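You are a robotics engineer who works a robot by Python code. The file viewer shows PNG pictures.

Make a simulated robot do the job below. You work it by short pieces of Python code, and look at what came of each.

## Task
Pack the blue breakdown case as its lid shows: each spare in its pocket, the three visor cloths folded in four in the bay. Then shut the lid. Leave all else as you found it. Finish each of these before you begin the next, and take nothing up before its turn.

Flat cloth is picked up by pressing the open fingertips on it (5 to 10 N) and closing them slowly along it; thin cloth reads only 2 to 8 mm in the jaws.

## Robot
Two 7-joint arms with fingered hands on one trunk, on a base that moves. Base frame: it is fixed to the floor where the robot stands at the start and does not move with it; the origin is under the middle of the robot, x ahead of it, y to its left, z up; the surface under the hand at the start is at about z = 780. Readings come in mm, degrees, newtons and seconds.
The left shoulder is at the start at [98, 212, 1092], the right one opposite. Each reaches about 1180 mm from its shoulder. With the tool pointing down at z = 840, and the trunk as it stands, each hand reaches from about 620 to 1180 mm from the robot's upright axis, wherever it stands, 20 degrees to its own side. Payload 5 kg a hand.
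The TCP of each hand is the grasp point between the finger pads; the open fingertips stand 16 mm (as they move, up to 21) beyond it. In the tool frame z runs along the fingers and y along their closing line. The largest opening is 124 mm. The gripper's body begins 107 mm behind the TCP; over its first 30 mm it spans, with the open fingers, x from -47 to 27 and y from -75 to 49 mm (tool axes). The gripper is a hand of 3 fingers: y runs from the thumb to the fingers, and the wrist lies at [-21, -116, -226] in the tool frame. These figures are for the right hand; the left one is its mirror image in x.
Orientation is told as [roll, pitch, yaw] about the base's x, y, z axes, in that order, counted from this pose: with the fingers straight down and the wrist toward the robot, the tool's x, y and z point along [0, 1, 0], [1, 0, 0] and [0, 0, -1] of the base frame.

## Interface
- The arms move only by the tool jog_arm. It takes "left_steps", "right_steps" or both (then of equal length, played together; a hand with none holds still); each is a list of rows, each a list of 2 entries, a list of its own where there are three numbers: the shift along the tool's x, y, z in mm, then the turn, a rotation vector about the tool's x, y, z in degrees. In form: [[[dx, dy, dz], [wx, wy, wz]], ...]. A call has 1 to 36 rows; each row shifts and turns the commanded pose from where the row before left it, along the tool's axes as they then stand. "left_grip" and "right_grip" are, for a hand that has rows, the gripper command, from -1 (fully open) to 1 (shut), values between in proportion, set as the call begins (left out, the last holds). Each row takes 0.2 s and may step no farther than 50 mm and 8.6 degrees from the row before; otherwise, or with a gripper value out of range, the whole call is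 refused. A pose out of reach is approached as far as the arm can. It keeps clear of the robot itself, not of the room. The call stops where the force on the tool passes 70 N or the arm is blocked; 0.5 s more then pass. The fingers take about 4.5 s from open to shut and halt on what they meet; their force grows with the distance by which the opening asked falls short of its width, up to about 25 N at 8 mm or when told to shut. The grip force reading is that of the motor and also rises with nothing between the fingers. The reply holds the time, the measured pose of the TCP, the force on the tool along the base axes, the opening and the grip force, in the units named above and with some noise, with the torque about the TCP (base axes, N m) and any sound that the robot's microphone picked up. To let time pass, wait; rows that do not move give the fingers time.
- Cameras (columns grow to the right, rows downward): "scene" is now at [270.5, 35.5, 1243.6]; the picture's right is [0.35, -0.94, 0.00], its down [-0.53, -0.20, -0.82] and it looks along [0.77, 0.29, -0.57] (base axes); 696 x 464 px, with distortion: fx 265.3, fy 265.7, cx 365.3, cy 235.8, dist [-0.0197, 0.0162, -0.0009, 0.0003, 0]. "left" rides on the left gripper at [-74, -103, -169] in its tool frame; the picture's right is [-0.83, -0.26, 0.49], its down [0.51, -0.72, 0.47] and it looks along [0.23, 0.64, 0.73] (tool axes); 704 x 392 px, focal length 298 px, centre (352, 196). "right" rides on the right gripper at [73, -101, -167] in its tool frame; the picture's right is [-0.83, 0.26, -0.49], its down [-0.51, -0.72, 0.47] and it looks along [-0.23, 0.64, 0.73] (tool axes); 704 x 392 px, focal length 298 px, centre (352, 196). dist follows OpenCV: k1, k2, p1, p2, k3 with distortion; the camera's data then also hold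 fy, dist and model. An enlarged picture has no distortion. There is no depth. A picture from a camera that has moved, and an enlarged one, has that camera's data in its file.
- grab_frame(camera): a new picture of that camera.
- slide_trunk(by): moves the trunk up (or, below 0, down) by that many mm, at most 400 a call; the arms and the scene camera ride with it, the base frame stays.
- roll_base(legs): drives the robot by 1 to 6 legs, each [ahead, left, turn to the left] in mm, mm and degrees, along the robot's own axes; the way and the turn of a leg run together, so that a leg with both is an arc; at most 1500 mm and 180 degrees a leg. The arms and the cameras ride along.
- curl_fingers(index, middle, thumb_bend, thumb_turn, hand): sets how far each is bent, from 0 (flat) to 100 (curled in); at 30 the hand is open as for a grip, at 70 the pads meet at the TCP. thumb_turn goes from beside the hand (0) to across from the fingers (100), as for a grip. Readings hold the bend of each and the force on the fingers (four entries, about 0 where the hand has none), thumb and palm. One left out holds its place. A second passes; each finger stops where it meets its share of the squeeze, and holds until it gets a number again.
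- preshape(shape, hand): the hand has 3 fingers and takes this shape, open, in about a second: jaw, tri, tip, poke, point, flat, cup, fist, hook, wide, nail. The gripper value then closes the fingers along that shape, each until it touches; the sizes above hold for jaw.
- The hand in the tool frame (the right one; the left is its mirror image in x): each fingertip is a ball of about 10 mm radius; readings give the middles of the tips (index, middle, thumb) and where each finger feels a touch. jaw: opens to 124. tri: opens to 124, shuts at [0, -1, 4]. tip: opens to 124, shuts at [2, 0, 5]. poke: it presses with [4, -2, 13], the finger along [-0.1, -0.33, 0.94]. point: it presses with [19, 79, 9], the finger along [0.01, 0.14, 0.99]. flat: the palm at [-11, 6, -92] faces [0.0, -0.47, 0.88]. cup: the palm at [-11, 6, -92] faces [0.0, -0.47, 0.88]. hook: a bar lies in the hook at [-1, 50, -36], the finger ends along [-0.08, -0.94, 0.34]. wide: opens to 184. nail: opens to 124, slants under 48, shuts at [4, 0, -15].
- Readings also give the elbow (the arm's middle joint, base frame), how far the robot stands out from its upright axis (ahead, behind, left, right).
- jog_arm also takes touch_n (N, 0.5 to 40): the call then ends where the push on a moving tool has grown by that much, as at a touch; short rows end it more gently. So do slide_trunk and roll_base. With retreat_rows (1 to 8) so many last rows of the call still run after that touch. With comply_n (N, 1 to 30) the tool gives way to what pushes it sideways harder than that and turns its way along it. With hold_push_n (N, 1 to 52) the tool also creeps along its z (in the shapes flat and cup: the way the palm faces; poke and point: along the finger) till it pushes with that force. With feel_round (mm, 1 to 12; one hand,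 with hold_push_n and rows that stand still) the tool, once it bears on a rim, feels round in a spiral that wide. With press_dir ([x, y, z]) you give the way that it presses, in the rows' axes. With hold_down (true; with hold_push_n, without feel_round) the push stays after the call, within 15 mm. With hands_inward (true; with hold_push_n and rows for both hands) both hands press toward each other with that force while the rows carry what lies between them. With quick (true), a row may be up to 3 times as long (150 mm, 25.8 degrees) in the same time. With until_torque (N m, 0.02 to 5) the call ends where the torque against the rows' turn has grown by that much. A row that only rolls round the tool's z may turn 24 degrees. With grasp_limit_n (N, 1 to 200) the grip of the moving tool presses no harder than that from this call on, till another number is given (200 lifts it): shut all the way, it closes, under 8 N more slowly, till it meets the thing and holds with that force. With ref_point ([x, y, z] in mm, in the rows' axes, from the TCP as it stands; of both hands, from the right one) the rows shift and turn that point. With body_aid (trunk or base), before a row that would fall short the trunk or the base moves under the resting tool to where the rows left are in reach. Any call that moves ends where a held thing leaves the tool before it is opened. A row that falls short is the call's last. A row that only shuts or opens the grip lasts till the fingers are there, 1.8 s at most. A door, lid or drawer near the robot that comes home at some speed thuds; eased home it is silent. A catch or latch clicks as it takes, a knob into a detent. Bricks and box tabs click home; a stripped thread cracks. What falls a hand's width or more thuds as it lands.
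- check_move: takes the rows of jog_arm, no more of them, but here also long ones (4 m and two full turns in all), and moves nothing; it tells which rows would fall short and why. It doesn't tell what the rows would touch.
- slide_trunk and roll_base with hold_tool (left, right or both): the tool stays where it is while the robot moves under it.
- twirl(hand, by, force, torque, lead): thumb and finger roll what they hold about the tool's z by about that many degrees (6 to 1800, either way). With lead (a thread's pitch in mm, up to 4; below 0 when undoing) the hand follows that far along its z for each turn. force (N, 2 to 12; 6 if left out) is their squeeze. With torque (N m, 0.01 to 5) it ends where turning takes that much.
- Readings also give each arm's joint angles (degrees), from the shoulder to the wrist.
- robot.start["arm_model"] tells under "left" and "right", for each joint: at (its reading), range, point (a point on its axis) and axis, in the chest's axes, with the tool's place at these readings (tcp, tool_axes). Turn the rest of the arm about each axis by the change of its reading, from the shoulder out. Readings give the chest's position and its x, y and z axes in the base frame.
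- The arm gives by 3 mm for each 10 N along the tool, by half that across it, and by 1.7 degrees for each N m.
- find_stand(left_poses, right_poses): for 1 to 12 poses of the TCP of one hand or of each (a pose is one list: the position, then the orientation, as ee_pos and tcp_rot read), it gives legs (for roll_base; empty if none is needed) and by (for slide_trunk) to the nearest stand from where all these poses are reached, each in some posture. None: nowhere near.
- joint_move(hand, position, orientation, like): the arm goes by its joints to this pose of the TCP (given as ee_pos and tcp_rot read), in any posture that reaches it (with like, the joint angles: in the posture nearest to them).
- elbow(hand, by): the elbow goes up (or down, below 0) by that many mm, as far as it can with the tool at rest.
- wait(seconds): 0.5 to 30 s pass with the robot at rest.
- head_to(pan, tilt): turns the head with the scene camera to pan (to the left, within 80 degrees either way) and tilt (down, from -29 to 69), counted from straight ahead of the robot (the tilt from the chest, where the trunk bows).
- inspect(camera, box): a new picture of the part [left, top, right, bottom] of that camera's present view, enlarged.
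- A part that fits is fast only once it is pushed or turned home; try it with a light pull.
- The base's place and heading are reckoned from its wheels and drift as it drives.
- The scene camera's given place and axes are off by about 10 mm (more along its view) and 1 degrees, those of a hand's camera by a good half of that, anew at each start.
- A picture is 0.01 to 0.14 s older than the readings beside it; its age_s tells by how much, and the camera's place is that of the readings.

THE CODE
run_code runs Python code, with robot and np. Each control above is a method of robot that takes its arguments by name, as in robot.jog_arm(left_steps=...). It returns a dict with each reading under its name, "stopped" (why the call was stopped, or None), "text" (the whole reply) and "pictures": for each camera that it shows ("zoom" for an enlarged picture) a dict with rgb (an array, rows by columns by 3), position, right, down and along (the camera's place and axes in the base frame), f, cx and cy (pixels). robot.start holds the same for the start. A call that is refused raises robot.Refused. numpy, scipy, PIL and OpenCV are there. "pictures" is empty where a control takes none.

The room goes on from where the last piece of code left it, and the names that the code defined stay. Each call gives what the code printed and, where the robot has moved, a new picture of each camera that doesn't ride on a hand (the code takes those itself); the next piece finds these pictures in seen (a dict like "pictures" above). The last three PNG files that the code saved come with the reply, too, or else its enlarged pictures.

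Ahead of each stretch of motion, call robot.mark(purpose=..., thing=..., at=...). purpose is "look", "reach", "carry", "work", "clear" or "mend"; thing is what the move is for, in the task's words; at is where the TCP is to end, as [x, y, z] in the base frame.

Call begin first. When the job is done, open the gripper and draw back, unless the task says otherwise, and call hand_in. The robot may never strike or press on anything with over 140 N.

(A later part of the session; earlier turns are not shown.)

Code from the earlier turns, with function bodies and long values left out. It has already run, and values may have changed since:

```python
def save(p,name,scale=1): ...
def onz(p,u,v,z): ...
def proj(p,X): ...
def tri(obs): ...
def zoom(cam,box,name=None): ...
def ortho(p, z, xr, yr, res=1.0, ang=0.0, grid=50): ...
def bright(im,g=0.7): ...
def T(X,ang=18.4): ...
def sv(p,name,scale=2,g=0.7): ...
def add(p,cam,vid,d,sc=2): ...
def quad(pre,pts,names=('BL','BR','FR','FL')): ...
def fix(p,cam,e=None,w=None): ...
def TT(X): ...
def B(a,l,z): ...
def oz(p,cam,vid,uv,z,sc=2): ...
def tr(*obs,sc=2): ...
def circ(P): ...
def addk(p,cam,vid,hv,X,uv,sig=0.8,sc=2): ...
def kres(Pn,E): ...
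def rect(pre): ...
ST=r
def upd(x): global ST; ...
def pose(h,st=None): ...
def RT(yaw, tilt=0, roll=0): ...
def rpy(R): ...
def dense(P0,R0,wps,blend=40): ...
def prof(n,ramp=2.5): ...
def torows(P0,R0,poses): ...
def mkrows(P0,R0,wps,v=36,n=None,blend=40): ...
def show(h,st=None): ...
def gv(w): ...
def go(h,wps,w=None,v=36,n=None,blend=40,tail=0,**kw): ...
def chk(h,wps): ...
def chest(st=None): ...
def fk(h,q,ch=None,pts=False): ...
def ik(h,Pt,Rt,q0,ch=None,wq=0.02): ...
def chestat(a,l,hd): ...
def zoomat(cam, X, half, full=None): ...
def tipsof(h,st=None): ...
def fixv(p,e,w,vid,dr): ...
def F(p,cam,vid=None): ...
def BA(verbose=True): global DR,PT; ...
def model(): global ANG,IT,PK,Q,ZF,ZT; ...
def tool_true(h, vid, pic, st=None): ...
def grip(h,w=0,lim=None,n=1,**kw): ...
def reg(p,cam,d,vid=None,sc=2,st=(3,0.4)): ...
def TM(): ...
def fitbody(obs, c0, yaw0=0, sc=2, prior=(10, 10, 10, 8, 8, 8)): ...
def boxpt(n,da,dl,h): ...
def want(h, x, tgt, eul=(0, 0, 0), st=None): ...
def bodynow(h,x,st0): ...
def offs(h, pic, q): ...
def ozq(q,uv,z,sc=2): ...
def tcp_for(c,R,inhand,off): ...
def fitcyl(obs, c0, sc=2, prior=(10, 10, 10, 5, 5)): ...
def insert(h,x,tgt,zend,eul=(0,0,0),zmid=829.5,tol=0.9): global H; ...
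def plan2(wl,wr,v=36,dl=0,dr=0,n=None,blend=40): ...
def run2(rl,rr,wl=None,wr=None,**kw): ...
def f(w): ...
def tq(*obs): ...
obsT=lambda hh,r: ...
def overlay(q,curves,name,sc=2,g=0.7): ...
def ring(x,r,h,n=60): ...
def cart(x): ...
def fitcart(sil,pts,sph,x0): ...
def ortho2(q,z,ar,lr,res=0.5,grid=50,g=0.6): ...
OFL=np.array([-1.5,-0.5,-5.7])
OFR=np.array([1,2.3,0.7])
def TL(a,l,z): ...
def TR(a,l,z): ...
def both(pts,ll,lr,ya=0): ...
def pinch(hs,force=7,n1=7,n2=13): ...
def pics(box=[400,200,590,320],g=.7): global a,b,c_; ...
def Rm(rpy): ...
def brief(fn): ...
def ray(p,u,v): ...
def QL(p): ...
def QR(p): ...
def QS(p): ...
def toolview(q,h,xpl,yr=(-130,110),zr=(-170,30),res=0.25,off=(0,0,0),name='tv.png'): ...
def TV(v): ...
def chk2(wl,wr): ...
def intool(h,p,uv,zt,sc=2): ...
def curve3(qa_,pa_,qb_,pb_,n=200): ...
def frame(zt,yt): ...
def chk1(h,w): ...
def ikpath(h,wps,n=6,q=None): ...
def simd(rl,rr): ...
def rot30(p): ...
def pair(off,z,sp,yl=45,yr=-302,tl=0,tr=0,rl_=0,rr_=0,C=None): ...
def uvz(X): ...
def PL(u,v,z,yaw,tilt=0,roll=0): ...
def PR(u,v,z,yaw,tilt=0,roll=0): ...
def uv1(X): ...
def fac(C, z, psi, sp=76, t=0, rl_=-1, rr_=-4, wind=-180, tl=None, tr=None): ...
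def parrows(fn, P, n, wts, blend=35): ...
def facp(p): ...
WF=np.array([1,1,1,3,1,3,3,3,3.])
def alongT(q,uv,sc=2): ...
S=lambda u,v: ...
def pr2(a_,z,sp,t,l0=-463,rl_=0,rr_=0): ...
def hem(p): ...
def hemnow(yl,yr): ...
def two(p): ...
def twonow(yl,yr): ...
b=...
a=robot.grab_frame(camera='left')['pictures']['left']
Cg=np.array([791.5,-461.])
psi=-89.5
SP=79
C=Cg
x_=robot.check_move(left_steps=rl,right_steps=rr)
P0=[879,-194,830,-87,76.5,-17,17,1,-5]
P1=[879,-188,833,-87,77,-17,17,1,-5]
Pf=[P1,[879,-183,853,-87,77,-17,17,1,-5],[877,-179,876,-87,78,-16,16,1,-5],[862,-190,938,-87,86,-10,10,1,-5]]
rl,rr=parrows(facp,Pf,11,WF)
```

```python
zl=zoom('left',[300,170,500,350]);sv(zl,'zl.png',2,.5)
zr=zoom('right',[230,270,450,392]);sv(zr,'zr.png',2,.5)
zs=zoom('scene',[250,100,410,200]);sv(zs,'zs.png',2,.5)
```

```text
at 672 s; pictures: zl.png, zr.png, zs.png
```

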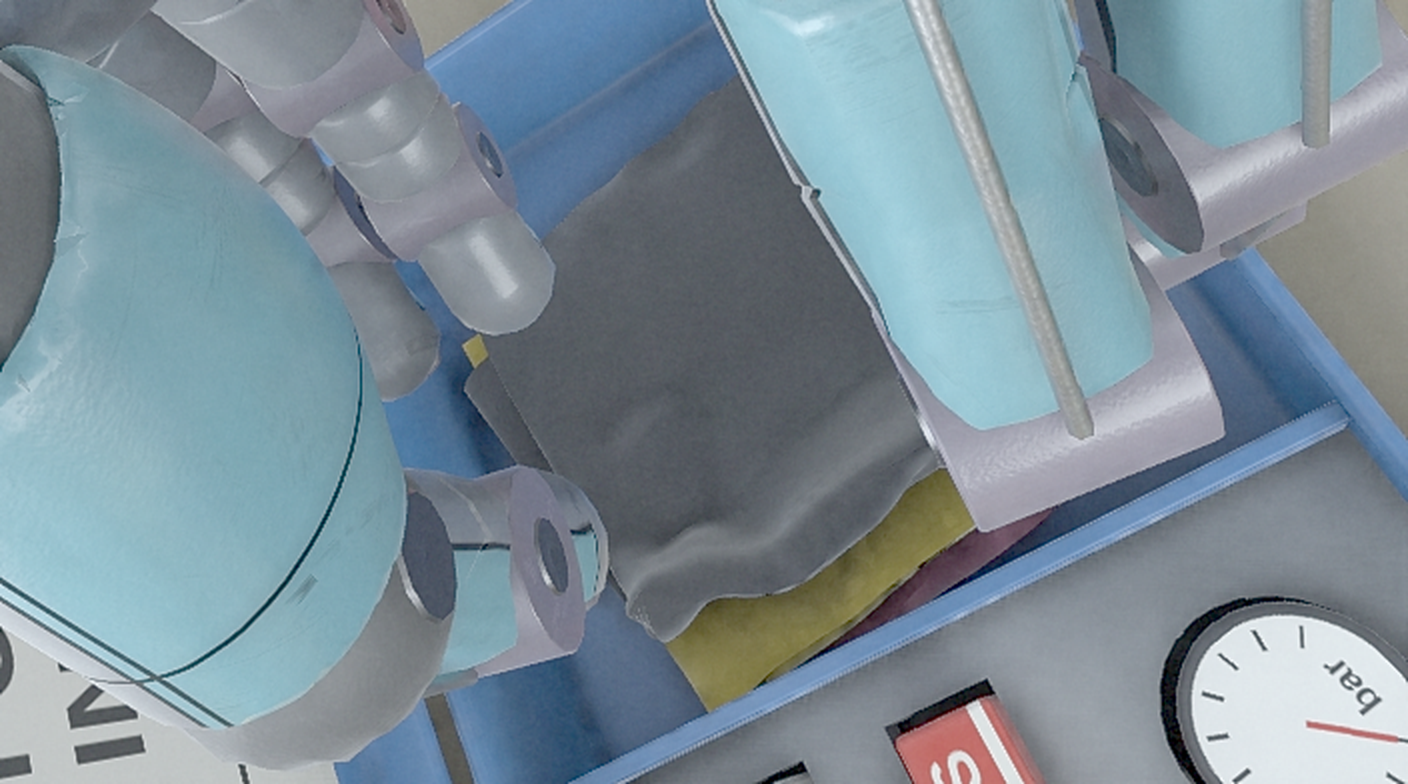

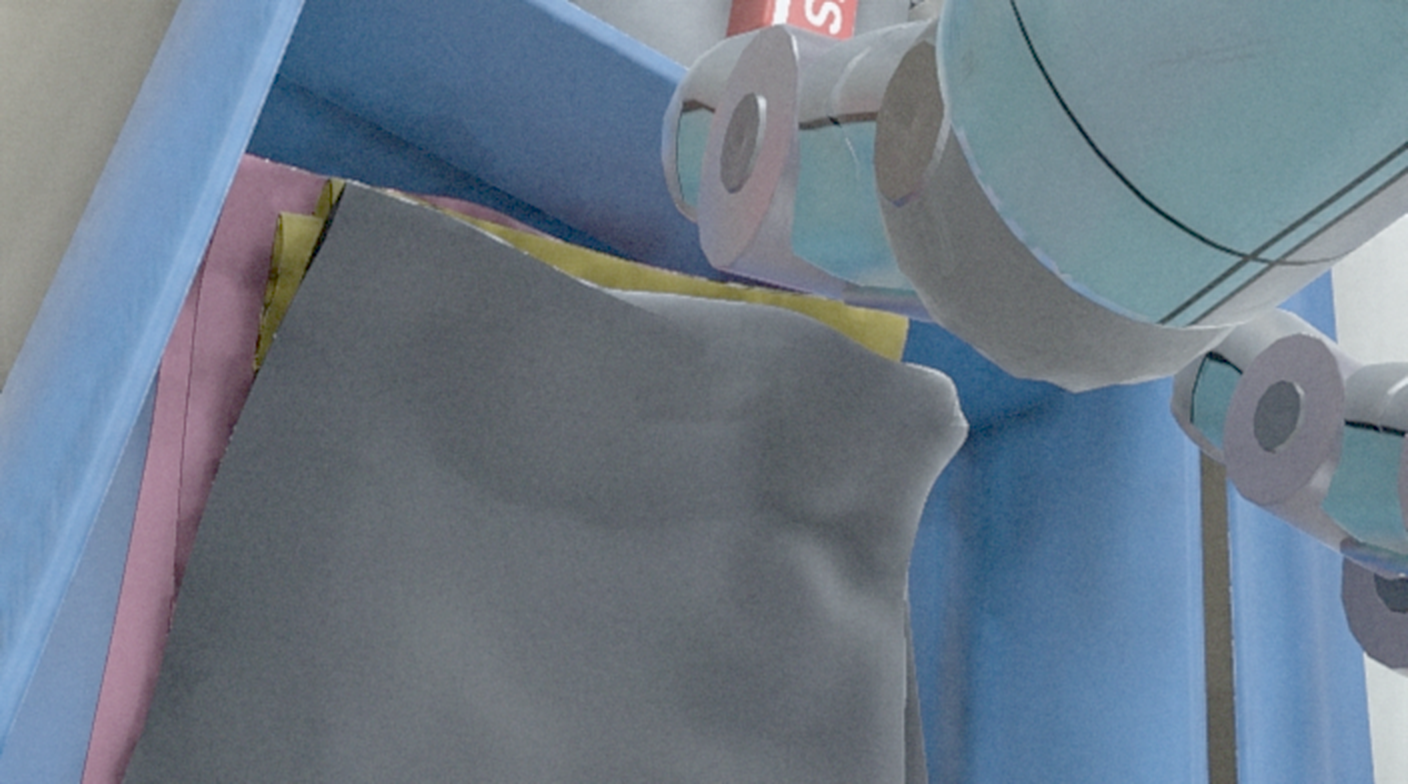

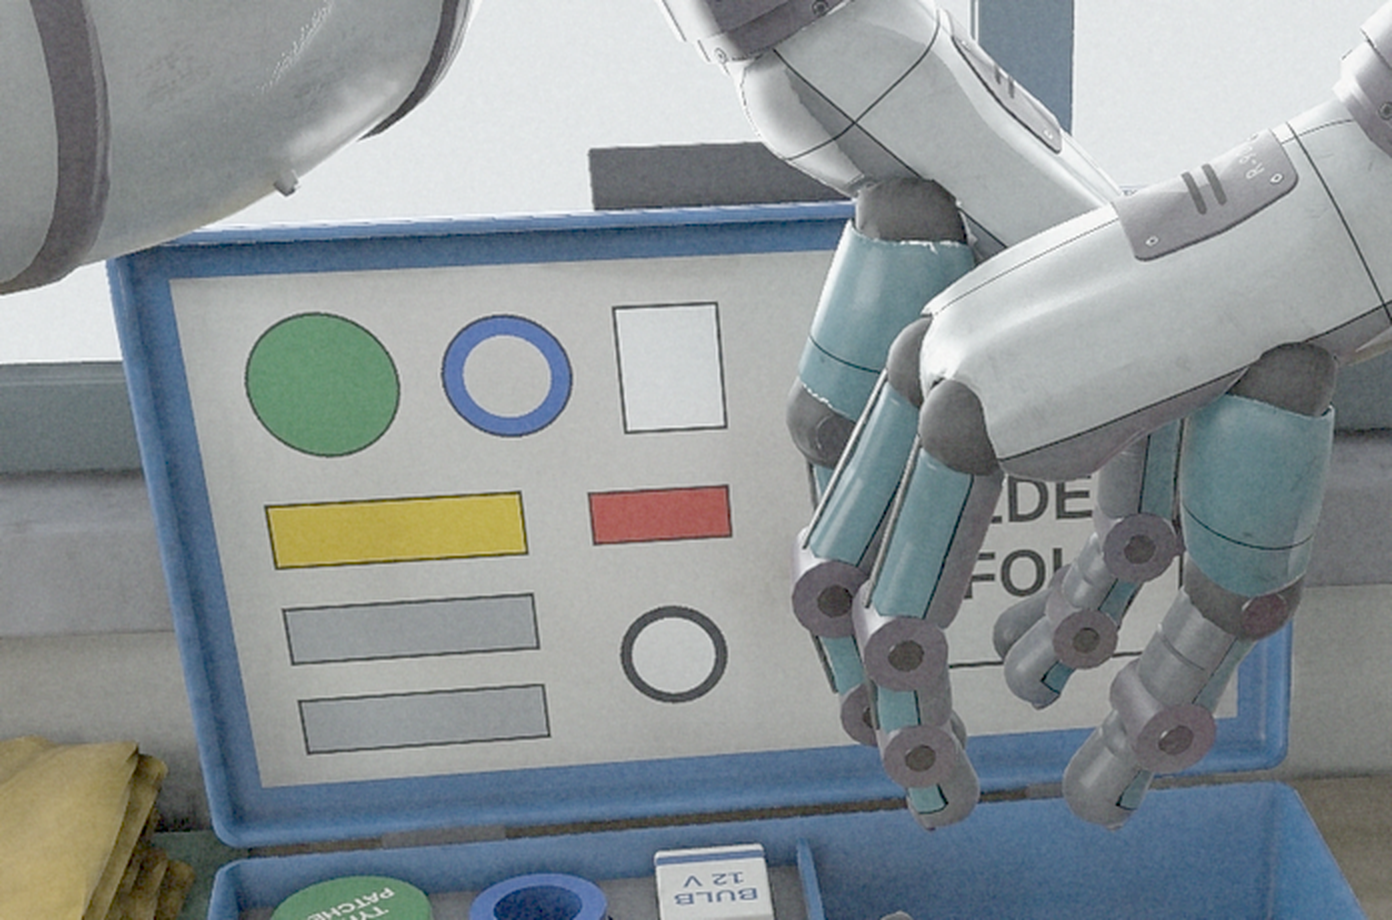

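```python
ql,qr,qs=QL(zl),QR(zr),QS(b)
print('horn',tq((ql,(645,622)),(qr,(958,410)),(qs,(400,483))))
print('horn LR',tq((ql,(645,622)),(qr,(958,410))))
print('horn L-S',tq((ql,(640,615)),(qs,(402,482))))
print('horn R-S',tq((qr,(962,420)),(qs,(402,482))))
print('yellow BL',tq((ql,(708,712)),(qr,(908,322))))
print('yellow BR',tq((ql,(463,343)),(qs,(659,499))))
print('grey under BR',tq((ql,(467,388)),(qs,(628,492))))
print('grey FL',np.round(ozq(qr,(347,182),812),1),np.round(ozq(qr,(347,182),820),1))
for uv in [(545,240),(640,160),(735,82),(500,350)]: print(np.round(ozq(ql,uv,797),1))
```

```text
horn (array([ 929.4, -161.5,  827.8]), [2.2, 2.5, 1.9])
horn LR (array([ 930.5, -160.1,  825.1]), [1.9, 1.9])
horn L-S (array([ 932.4, -163.3,  826.9]), [0.8, 0.8])
horn R-S (array([ 926.1, -164. ,  830.3]), [0.5, 0.5])
yellow BL (array([ 928.8, -139.1,  809.4]), [2.6, 2.6])
yellow BR (array([ 965.4, -252.6,  795.3]), [0.1, 0.1])
grey under BR (array([ 968.6, -241.2,  796.2]), [1.2, 1.2])
grey FL [ 812.8 -172.8  812. ] [ 810.5 -177.5  820. ]
[ 930.8 -268.1  797. ]
[ 896.3 -275.7  797. ]
[ 863.1 -282.6  797. ]
[ 954.8 -245.1  797. ]
at 672 s; pictures: none, as the robot has not moved
```

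```python
qs=QS(zs)
# lid plane from the summary's corners
Hh=np.array([[979,-307,843],[960,61,843]],float);Tp=np.array([[1025,-304,1031],[1001,63,1028]],float)
e=(Hh[1]-Hh[0]);e/=np.linalg.norm(e);r=Tp.mean(0)-Hh.mean(0);r-=e*(r@e);L_=np.linalg.norm(r);r/=L_;n=np.cross(e,r);print(e,r,n,L_)
```

```text
[-0.1  1.   0. ] [0.2 0.  1. ] [ 1.   0.1 -0.2] 191.5220238431288
at 672 s; pictures: none, as the robot has not moved
```

```python
def onpl(q,uv,p0,nn):
    o,d=ray(q,(uv[0]+.5)/2,(uv[1]+.5)/2);o=TT(o);d=TT(d)
    return o+d*((p0-o)@nn)/(d@nn)
h0=Hh.mean(0)
for off in (0,10,20):
    print(off,[np.round(onpl(qs,uv,h0+n*off,n)) for uv in [(590,150),(594,209),(760,143),(600,222),(108,258),(171,280),(261,787),(1237,716)]])
YW=3.3
def arcp(th,tau,r=200,nn=12,l0=-128,Hc=None,roll=0):
    # th: lid angle from shut; point r out from the hinge and nn above the lid's rim plane
    hc=np.array([h0[0]+(l0-h0[1])*e[0]/e[1],l0,843.]) if Hc is None else Hc
    f=np.array([np.cos(np.radians(YW)),np.sin(np.radians(YW)),0]);u=np.array([0,0,1.]);t=np.radians(th)
    p=hc+r*(-f*np.cos(t)+u*np.sin(t))+nn*(f*np.sin(t)+u*np.cos(t))
    return TL(*p),RT(YW,tau,roll)
wl=[(TL(905,-175,1010),RT(-65,8,1)),(TL(945,-145,1085),RT(-20,0,0)),arcp(103,-6,250)]
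wa=[arcp(103,-6)]+[arcp(t,np.interp(t,[0,103],[62,-6])) for t in (90,70,50,30,15,0)]
print([np.round(TT(w[0])) for w in wl+wa])
print(chk1('left',wl+wa));ikpath('left',wl+wa)
wr=[(TR(790,-260,945),RT(-267,5,-4)),(TR(760,-480,935),RT(-267,0,-2))]
print(chk1('right',wr));ikpath('right',wr)
print(ST['left_joint angles'],[j['range'] for j in robot.start['arm_model']['left']['joints']] if 'joints' in robot.start['arm_model']['left'] else robot.start['arm_model']['left'])
```

```text
0 [array([1016.,  -82., 1050.]), array([1012.,  -82., 1034.]), array([1018., -134., 1050.]), array([1011.,  -83., 1030.]), array([1003.,   62., 1026.]), array([1002.,   45., 1019.]), array([967.,  43., 868.]), array([ 984., -286.,  869.])]
10 [array([1025.,  -82., 1047.]), array([1022.,  -81., 1031.]), array([1028., -134., 1047.]), array([1021.,  -83., 1027.]), array([1012.,   65., 1023.]), array([1012.,   48., 1017.]), array([976.,  45., 863.]), array([ 993., -288.,  864.])]
20 [array([1035.,  -81., 1045.]), array([1031.,  -81., 1029.]), array([1038., -134., 1045.]), array([1031.,  -82., 1025.]), array([1022.,   67., 1021.]), array([1021.,   50., 1014.]), array([985.,  48., 858.]), array([1003., -290.,  859.])]
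[array([ 907., -175., 1016.]), array([ 946., -144., 1091.]), array([1039., -124., 1090.]), array([1028., -124., 1041.]), array([ 983., -127., 1049.]), array([ 914., -131., 1041.]), array([ 852., -134., 1010.]), array([ 804., -137.,  959.]), array([ 781., -138.,  912.]), array([ 772., -139.,  861.])]
every row is in reach
   [130.  31. -81.  74. 103. -59. -19.] 0.0
   [144.  26. -93.  70.  84. -69.  32.] 0.0
   [143.   9. -96.  35.  84. -76.  35.] 0.0
   [141.  14. -97.  45.  82. -74.  42.] 0.0
   [ 144.   23. -100.   68.   74.  -71.   58.] 0.0
   [ 147.   31. -103.   93.   56.  -71.   79.] 0.0
   [ 145.   34. -106.  111.   36.  -78.   96.] 0.0
   [ 140.   34. -112.  121.   15.  -89.  108.] 0.0
   [ 135.   31. -119.  123.   -1.  -99.  115.] 0.0
   [ 130.   27. -126.  120.  -16. -107.  120.] 0.0
every row is in reach
   [122.  38. -76.  81. -62.  74. 122.] 0.0
   [122.  51. -76.  77. -60.  87. 108.] 0.0
[129.7, 18.1, -84.1, 55.6, 107.5, -77.7, -45.4] {'at': [130.98, 76.5, -53.83, 126.59, 86.98, -98.12, 47.79], 'range': [[-66.0, 170.0], [-23.0, 147.0], [-147.0, 147.0], [2.0, 144.0], [-164.0, 164.0], [-115.0, 115.0], [-172.0, 172.0]], 'point': [[20.0, 127.9, 0.0], [20.0, 211.7, 0.0], [45.3, 351.3, 22.0], [111.7, 670.1, 107.7], [129.7, 590.9, 228.8], [147.7, 371.4, 432.9], [200.3, 371.5, 416.9]], 'axis': [[0.0, -1.0, 0.0], [-0.6558, 0.0, 0.7549], [-0.1762, -0.9724, -0.1531], [0.9626, -0.1378, -0.2332], [-0.0601, 0.7309, -0.6798], [-0.213, -0.6747, -0.7067], [-0.957, -0.0019, 0.2902]], 'slides': [False, False, False, False, False, False, False], 'tcp': [374.2, 350.3, 319.1], 'tool_axes': [[-0.0029, 1.0, -0.0032], [0.8077, 0.0042, 0.5896], [0.5896, -0.0009, -0.8077]]}
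at 672 s; pictures: scene
```

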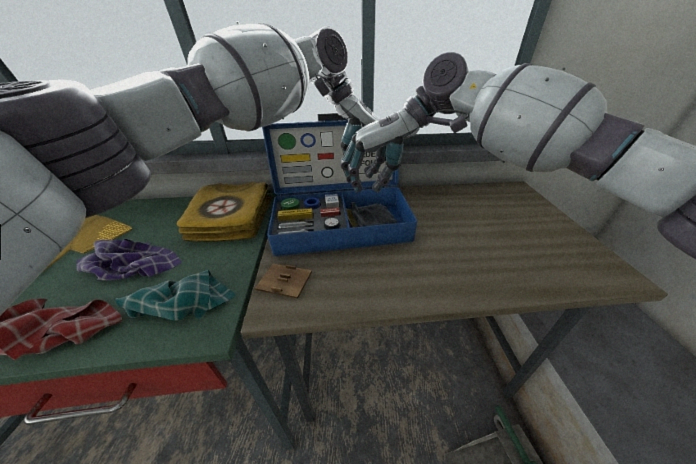

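```python
z0=zoom('scene',[340,130,520,250]);q0=QS(z0);qa=QL(a)
print('pane corner',tq((qa,(288,78)),(q0,(1192,13))))
print('sill front top',tq((qa,(416,66)),(q0,(1376,143))))
print('sill back top',tq((qa,(378,33)),(q0,(1300,86))))
print('post foot',tq((qa,(348,100)),(q0,(1190,108))),tq((qa,(345,60)),(q0,(1260,108))))
print('table back right',tq((qa,(454,122)),(QS(seen['scene']),(527*2,181*2))))
zl2=zoom('left',[100,0,300,130]);sv(zl2,'zl.png',2,.8)
```

```text
pane corner (array([1095.7, -636.4,  965.4]), [0.3, 0.3])
sill front top (array([1041.3, -696.5,  910. ]), [17.5, 17.5])
sill back top (array([1023.8, -645.9,  951.6]), [6.6, 6.6])
post foot (array([1080.8, -638.9,  929.3]), [0.9, 0.9]) (array([1064.2, -660.1,  938.5]), [3.2, 3.2])
table back right (array([1113.3, -835. ,  768.9]), [3.0, 3.0])
at 672 s; pictures: zl.png
```

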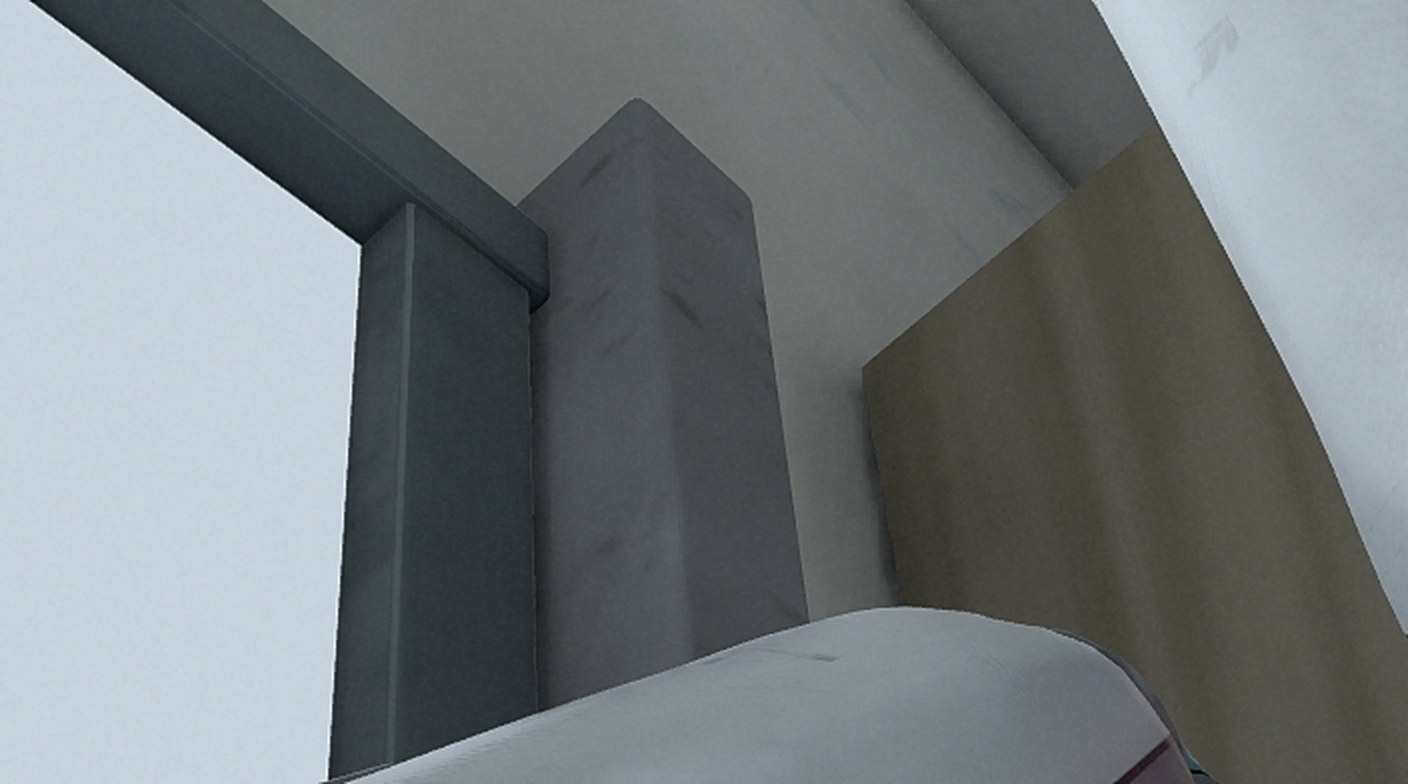

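```python
q2=QL(zl2)
print('pane corner',tq((q2,(361,245)),(q0,(1192,13))))
print('sill top front',tq((q2,(638,99)),(q0,(1376,143))))
print('sill bot front',tq((q2,(752,202)),(q0,(1343,228))))
print('post foot L',tq((q2,(549,297)),(q0,(1202,110))))
print('post foot R',tq((q2,(547,235)),(q0,(1262,108))))
# pane's lower edge along the wall
print([np.round(ozq(q0,uv,965)) for uv in [(1192,13),(620,30),(466,34)]],[np.round(ozq(QS(zs),uv,965)) for uv in [(2,363),(120,360)]])
print([np.round(ozq(q2,uv,965)) for uv in [(361,245),(330,778)]])
print('mullion',[np.round(onpl(QS(zs),uv,np.array([1100.,0,0]),np.array([1.,0,0]))) for uv in [(975,20),(1073,20)]])
P_,R_=pose('right');Pt=TT(P_)+np.array(OFR);Rt=np.array([TT(R_[:,k]) for k in range(3)]).T
for nme,uv,x in [('PIPc',(905,653),19),('PIPout',(858,622),19),('PIPout2',(868,655),19),('DIPc',(918,757),19),('DIPout',(880,750),19),('MCPout',(920,425),12),('tipend',(932,828),9),('tip in',(978,795),9),('thumb tip',(1095,790),0),('thumbIP',(1168,740),10),('thumbIPout',(1215,735),10),('thumbMP',(1265,615),12),('thumb out',(1335,410),0)]:
    X=onpl(QS(zs),uv,Pt+Rt[:,0]*x,Rt[:,0]);print(nme,np.round(Rt.T@(X-Pt)))
print(ST['right_fingertips'])
```

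```text
pane corner (array([1100.2, -639.1,  964.1]), [0.4, 0.4])
sill top front (array([1044.5, -703. ,  925.9]), [0.0, 0.0])
sill bot front (array([1043.9, -701.5,  889.4]), [0.2, 0.2])
post foot L (array([1082.7, -645.8,  927.5]), [0.9, 0.9])
post foot R (array([1080.4, -671.3,  928.7]), [0.5, 0.5])
[array([1096., -637.,  965.]), array([1097., -391.,  965.]), array([1098., -327.,  965.])] [array([1101.,  132.,  965.]), array([1100.,   92.,  965.])]
[array([1099., -638.,  965.]), array([1100., -446.,  965.])]
mullion [array([1100., -207., 1067.]), array([1100., -240., 1066.])]
PIPc [ 19.  40. -41.]
PIPout [ 19.  53. -48.]
PIPout2 [ 19.  49. -39.]
DIPc [ 19.  32. -12.]
DIPout [ 19.  42. -13.]
MCPout [ 12.  45. -96.]
tipend [ 9. 22. 15.]
tip in [ 9. 12.  4.]
thumb tip [  0. -22.   4.]
thumbIP [ 10. -35. -19.]
thumbIPout [ 10. -48. -22.]
thumbMP [ 12. -51. -59.]
thumb out [  -0.  -57. -109.]
[[8.5, 22.3, 5.6], [-15.8, 22.4, 4.6], [-0.2, -23.0, 3.1]]
at 672 s; pictures: none, as the robot has not moved
```

```python
wl=[(TL(905,-178,1015),RT(-66,8,1)),(TL(940,-148,1085),RT(-22,2,0)),(TL(1008,-126,1085),RT(YW,-2,0))]
wr=[(TR(800,-260,945),RT(-267,6,-4)),(TR(765,-480,935),RT(-267,0,-2))]
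rl,rr=plan2(wl,wr,v=32,dl=3)
print(len(rl),simd(rl,rr))
x_=robot.check_move(left_steps=rl,right_steps=rr);print(x_['text'][:200])
if x_['text'].startswith('every'):
    robot.mark(purpose='reach',thing='lid of the breakdown case, by its tab',at=wl[-1][0].tolist())
    run2(rl,rr,28,50)
    pics([250,60,430,180],.6)
```

```text
21 [(88, 237), (96, 252), (115, 276), (138, 303), (164, 333), (193, 366), (225, 397), (259, 428), (294, 455), (331, 474), (356, 482), (371, 479), (380, 472), (389, 466), (398, 460), (408, 457), (420, 458), (432, 461), (444, 467), (452, 472), (455, 474)]
every row is in reach
left fingertips at the last pose, as now bent (base frame): [[1035.0, 101.0, 1085.0], [1028.0, 124.0, 1085.0], [990.0, 96.0, 1088.0]]
right fingertips at the last pose, as now be
left t 676.0 T [1009.7 -125.6 1090.6] rpy [0.1 2.  3.5] w 27.2 gf 0.0 F [0.6, 1.0, -0.4] stop None chest z 1102.0
right t 676.0 T [ 764.4 -482.7  935. ] rpy [-2.3  0.4 93.3] w 49.1 gf 0.1 F [0.3, 0.6, -0.3] stop None chest z 1102.0
at 676 s; pictures: scene, a.png, c.png, b.png
```

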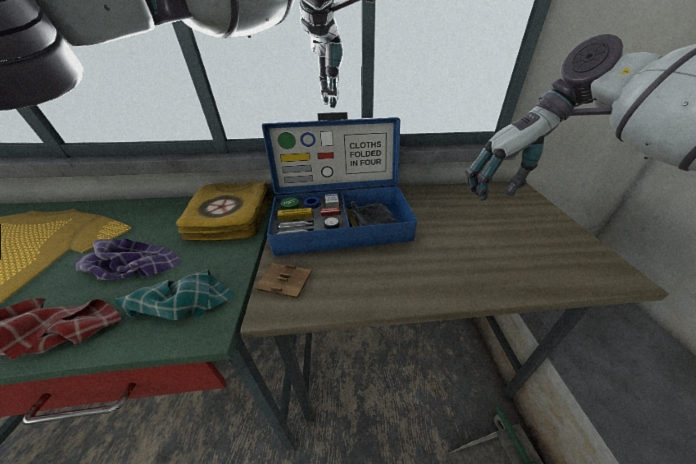

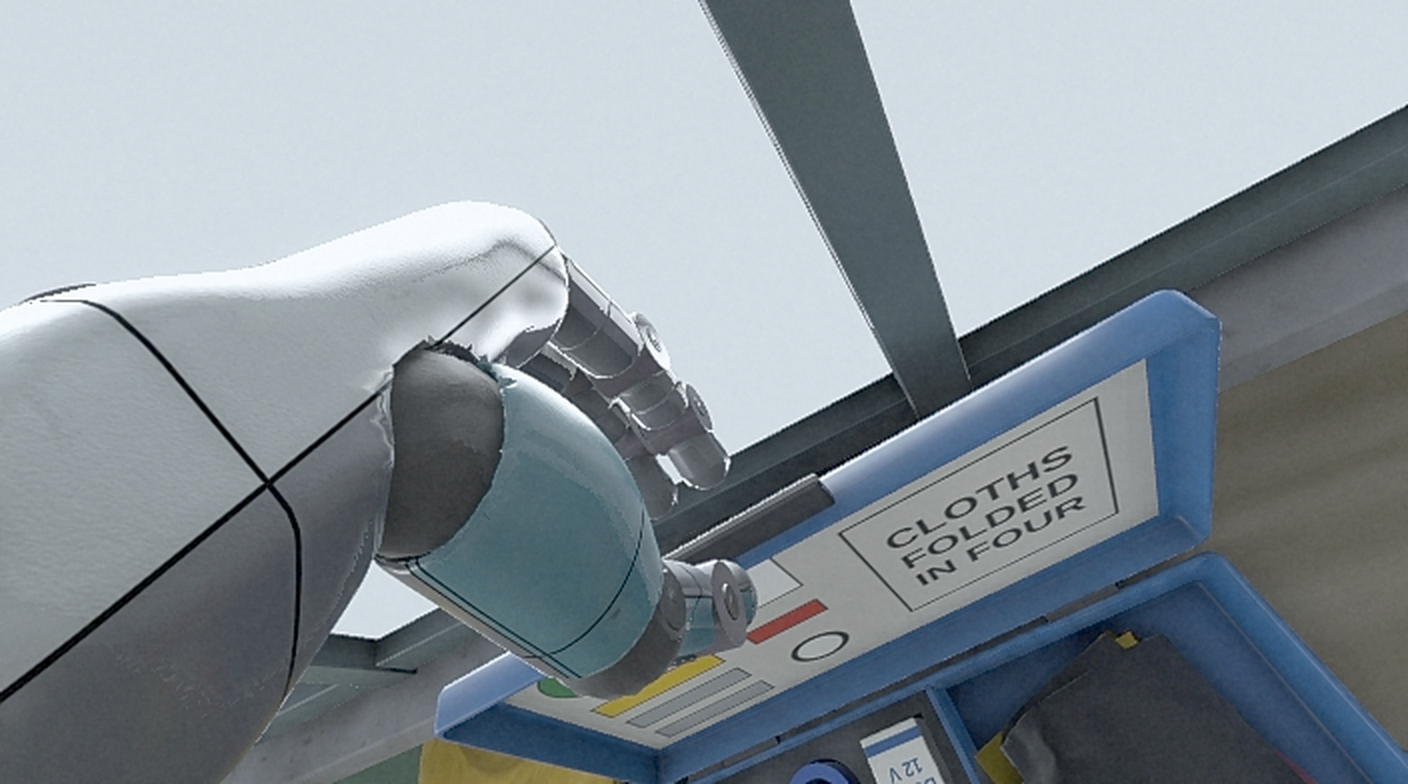

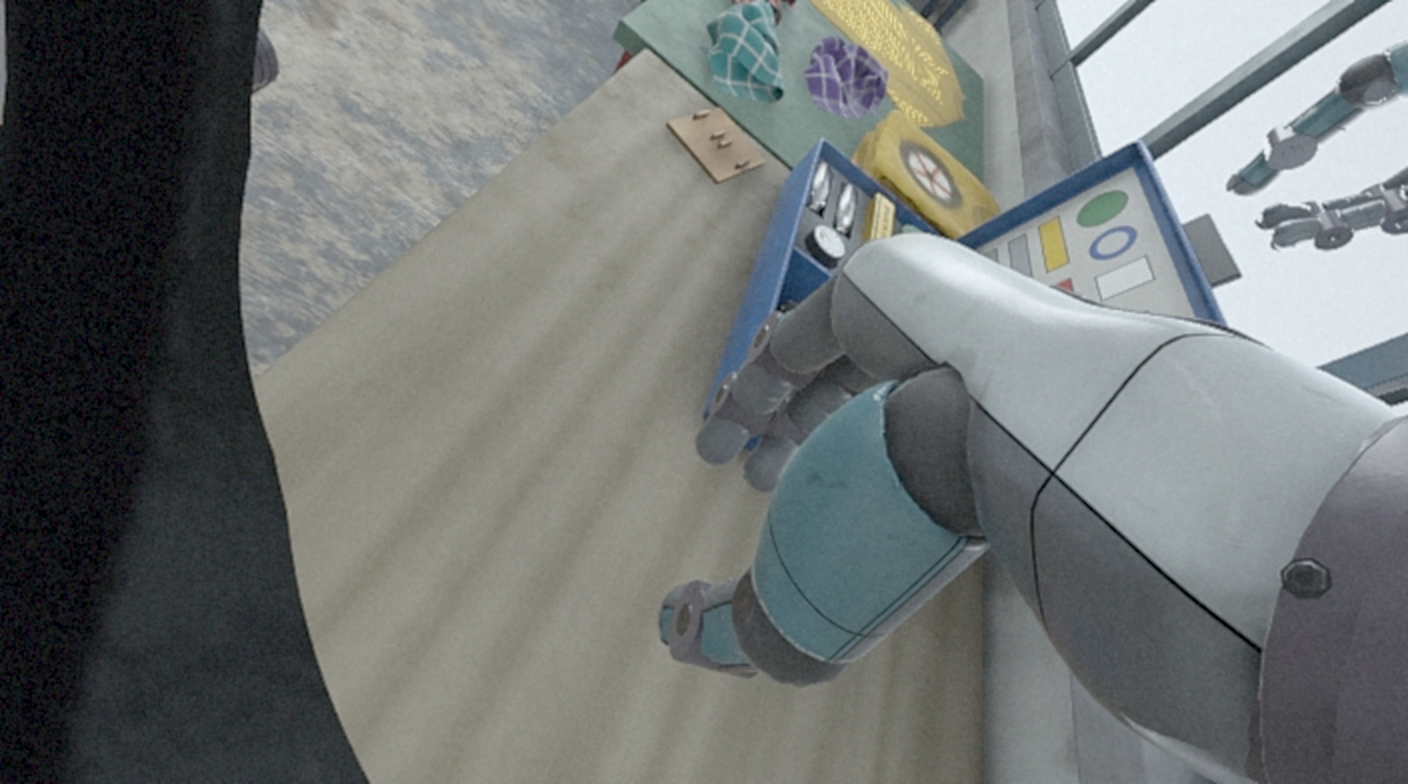

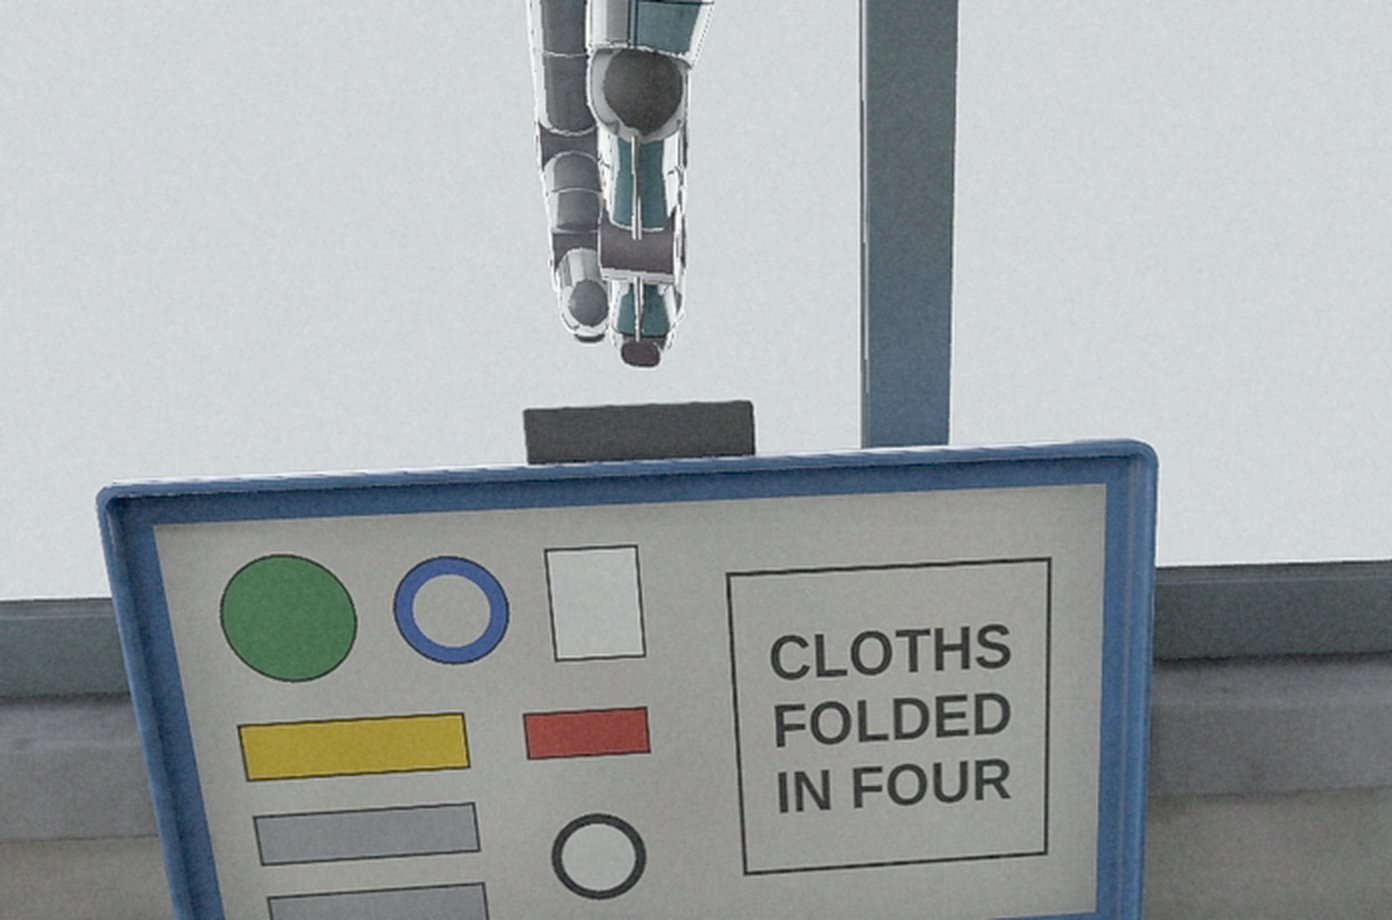

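```python
zl=zoom('left',[310,200,470,290]);sv(zl,'zl.png',2,.5)
zr=zoom('right',[540,60,704,160]);sv(zr,'zr.png',2,.6)
zs=zoom('scene',[300,90,366,134]);sv(zs,'zs.png',2,.6)
```

```text
at 676 s; pictures: zl.png, zr.png, zs.png
```

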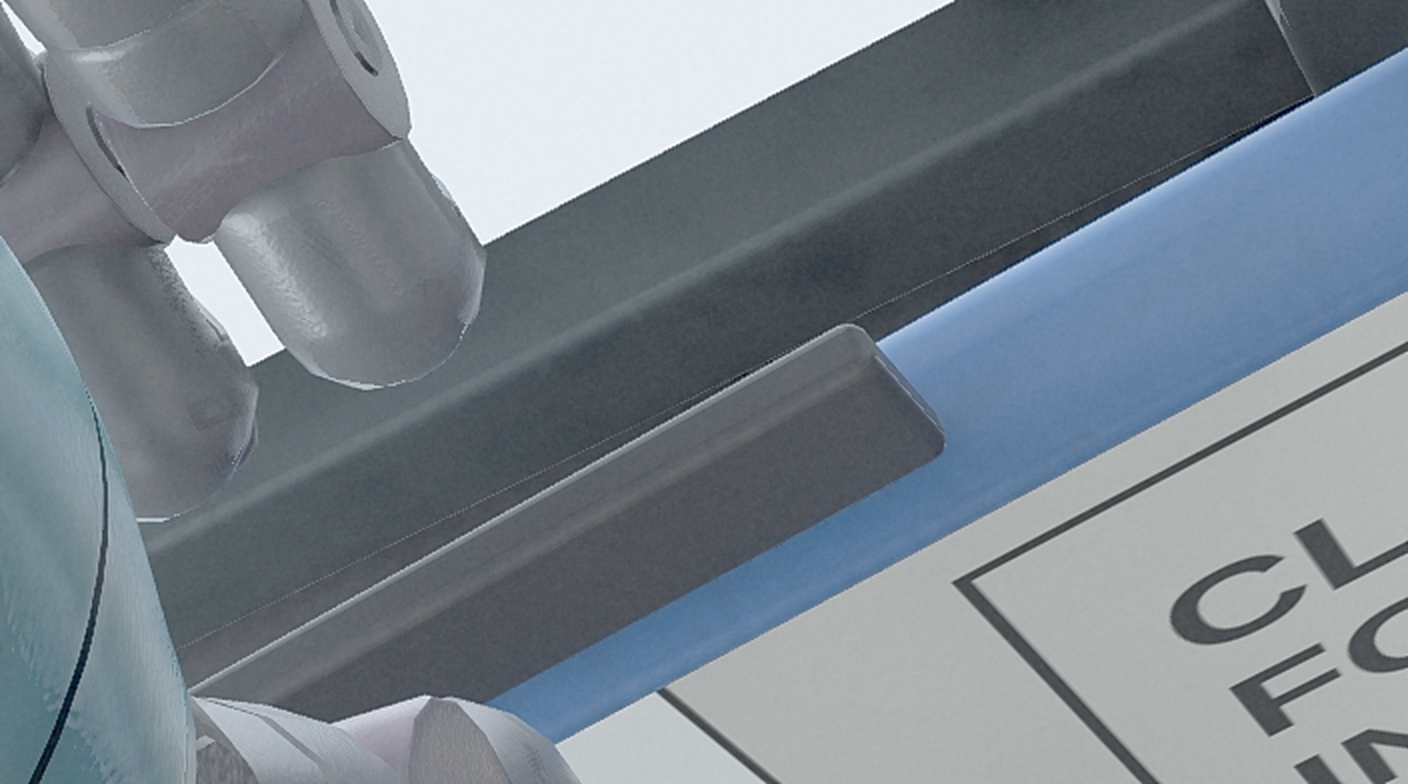

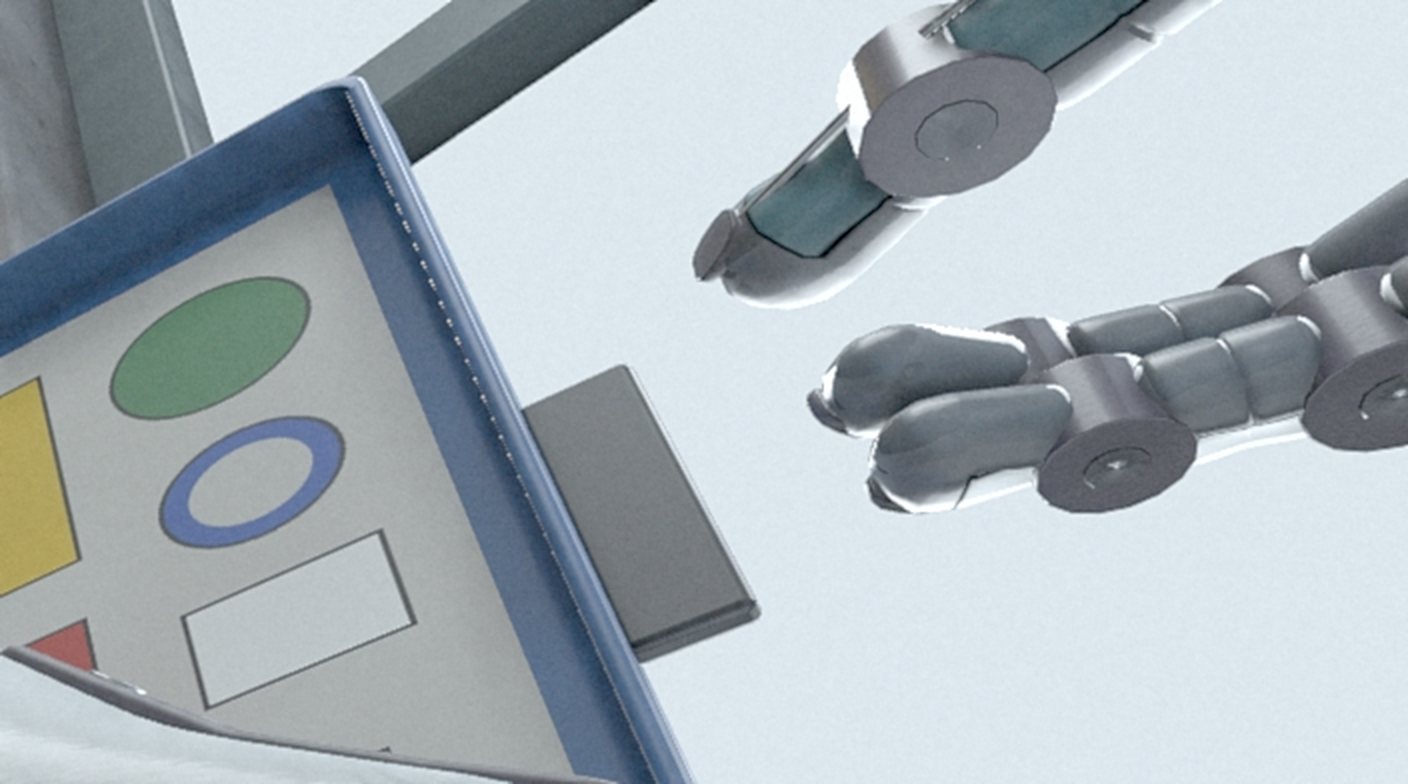

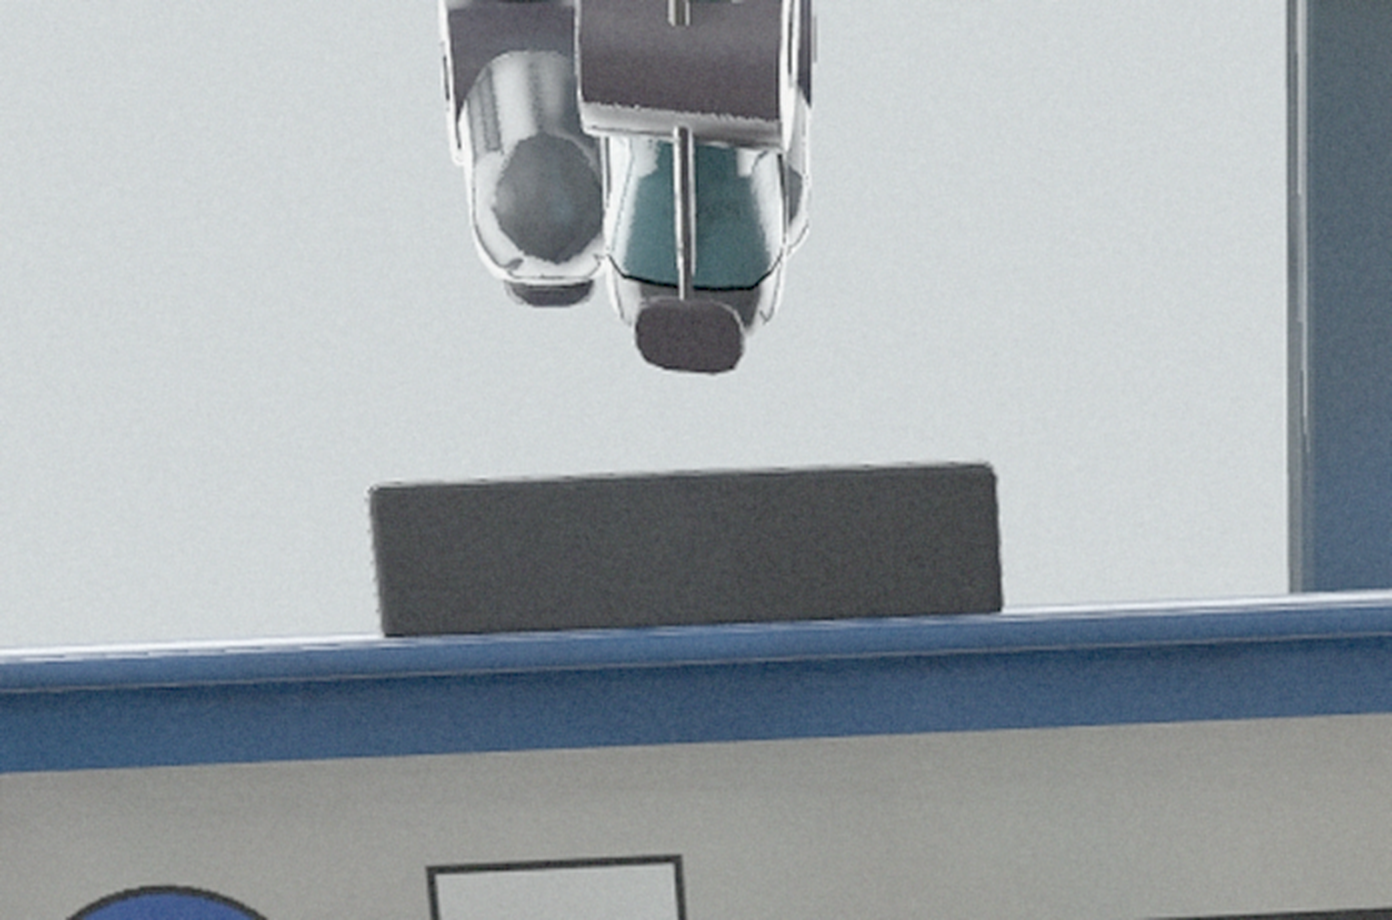

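```python
ql,qr,qs=QL(zl),QR(zr),QS(zs)
print('tab top right front',tq((ql,(876,352)),(qr,(753,600)),(qs,(994,466))),tq((ql,(876,352)),(qs,(994,466))))
print('tab root right front',tq((ql,(944,447)),(qs,(1002,611))))
print('tab top left',tq((qr,(624,366)),(qs,(371,489))))
# fingertips as a check of the cameras
P_,R_=pose('left');ft=np.array(ST['left_fingertips'])
print([np.round(TT(P_+R_@f)+np.array(OFL),1) for f in ft])
print('middle tip',tq((qr,(880,385)),(qs,(540,210))),'index',tq((ql,(385,285)),(qr,(935,455))))
qa=QL(a);qb=QS(b)
print('lid TR rim',tq((qa,(1219,322)),(qb,(1157,452))))
print('label TR',tq((qa,(1145,359)),(qb,(1106,485))))
print('frame TL',tq((qa,(839,531)),(qb,(727,574))),'frame TR',tq((qa,(1098,398)),(qb,(1051,558))),'BR',tq((qa,(1117,513)),(qb,(1047,854))),'BL',tq((qa,(911,611)),(qb,(745,875))))
zl2=zoom('left',[430,230,704,392]);sv(zl2,'zl.png',2,.5)
zs2=zoom('scene',[310,165,430,250]);sv(zs2,'zs.png',2,.5)
```

```text
tab top right front (array([1018.5, -161.7, 1048. ]), [2.9, 3.2, 2.5]) (array([1019.8, -162.4, 1049.3]), [2.0, 2.0])
tab root right front (array([1016.1, -162.1, 1032.9]), [1.6, 1.6])
tab top left (array([1013.6,  -82. , 1047.7]), [2.6, 2.6])
[array([1032.2, -132.4, 1079.1]), array([1031.3, -108.8, 1079.6]), array([ 983.1, -127.8, 1082.5])]
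middle tip (array([1030.1, -105.2, 1075.3]), [3.1, 3.1]) index (array([1031.9, -130.7, 1073.6]), [1.8, 1.8])
lid TR rim (array([1016.9, -305.4, 1030.8]), [1.6, 1.6])
label TR (array([1021.5, -287.1, 1018.2]), [0.1, 0.1])
frame TL (array([1020.5, -150.7,  990.7]), [1.9, 1.9]) frame TR (array([1025.8, -271.1,  992. ]), [2.0, 2.0]) BR (array([1007.4, -271.5,  882.9]), [1.6, 1.6]) BL (array([1000.1, -151.2,  882.4]), [1.4, 1.4])
at 676 s; pictures: zl.png, zs.png
```

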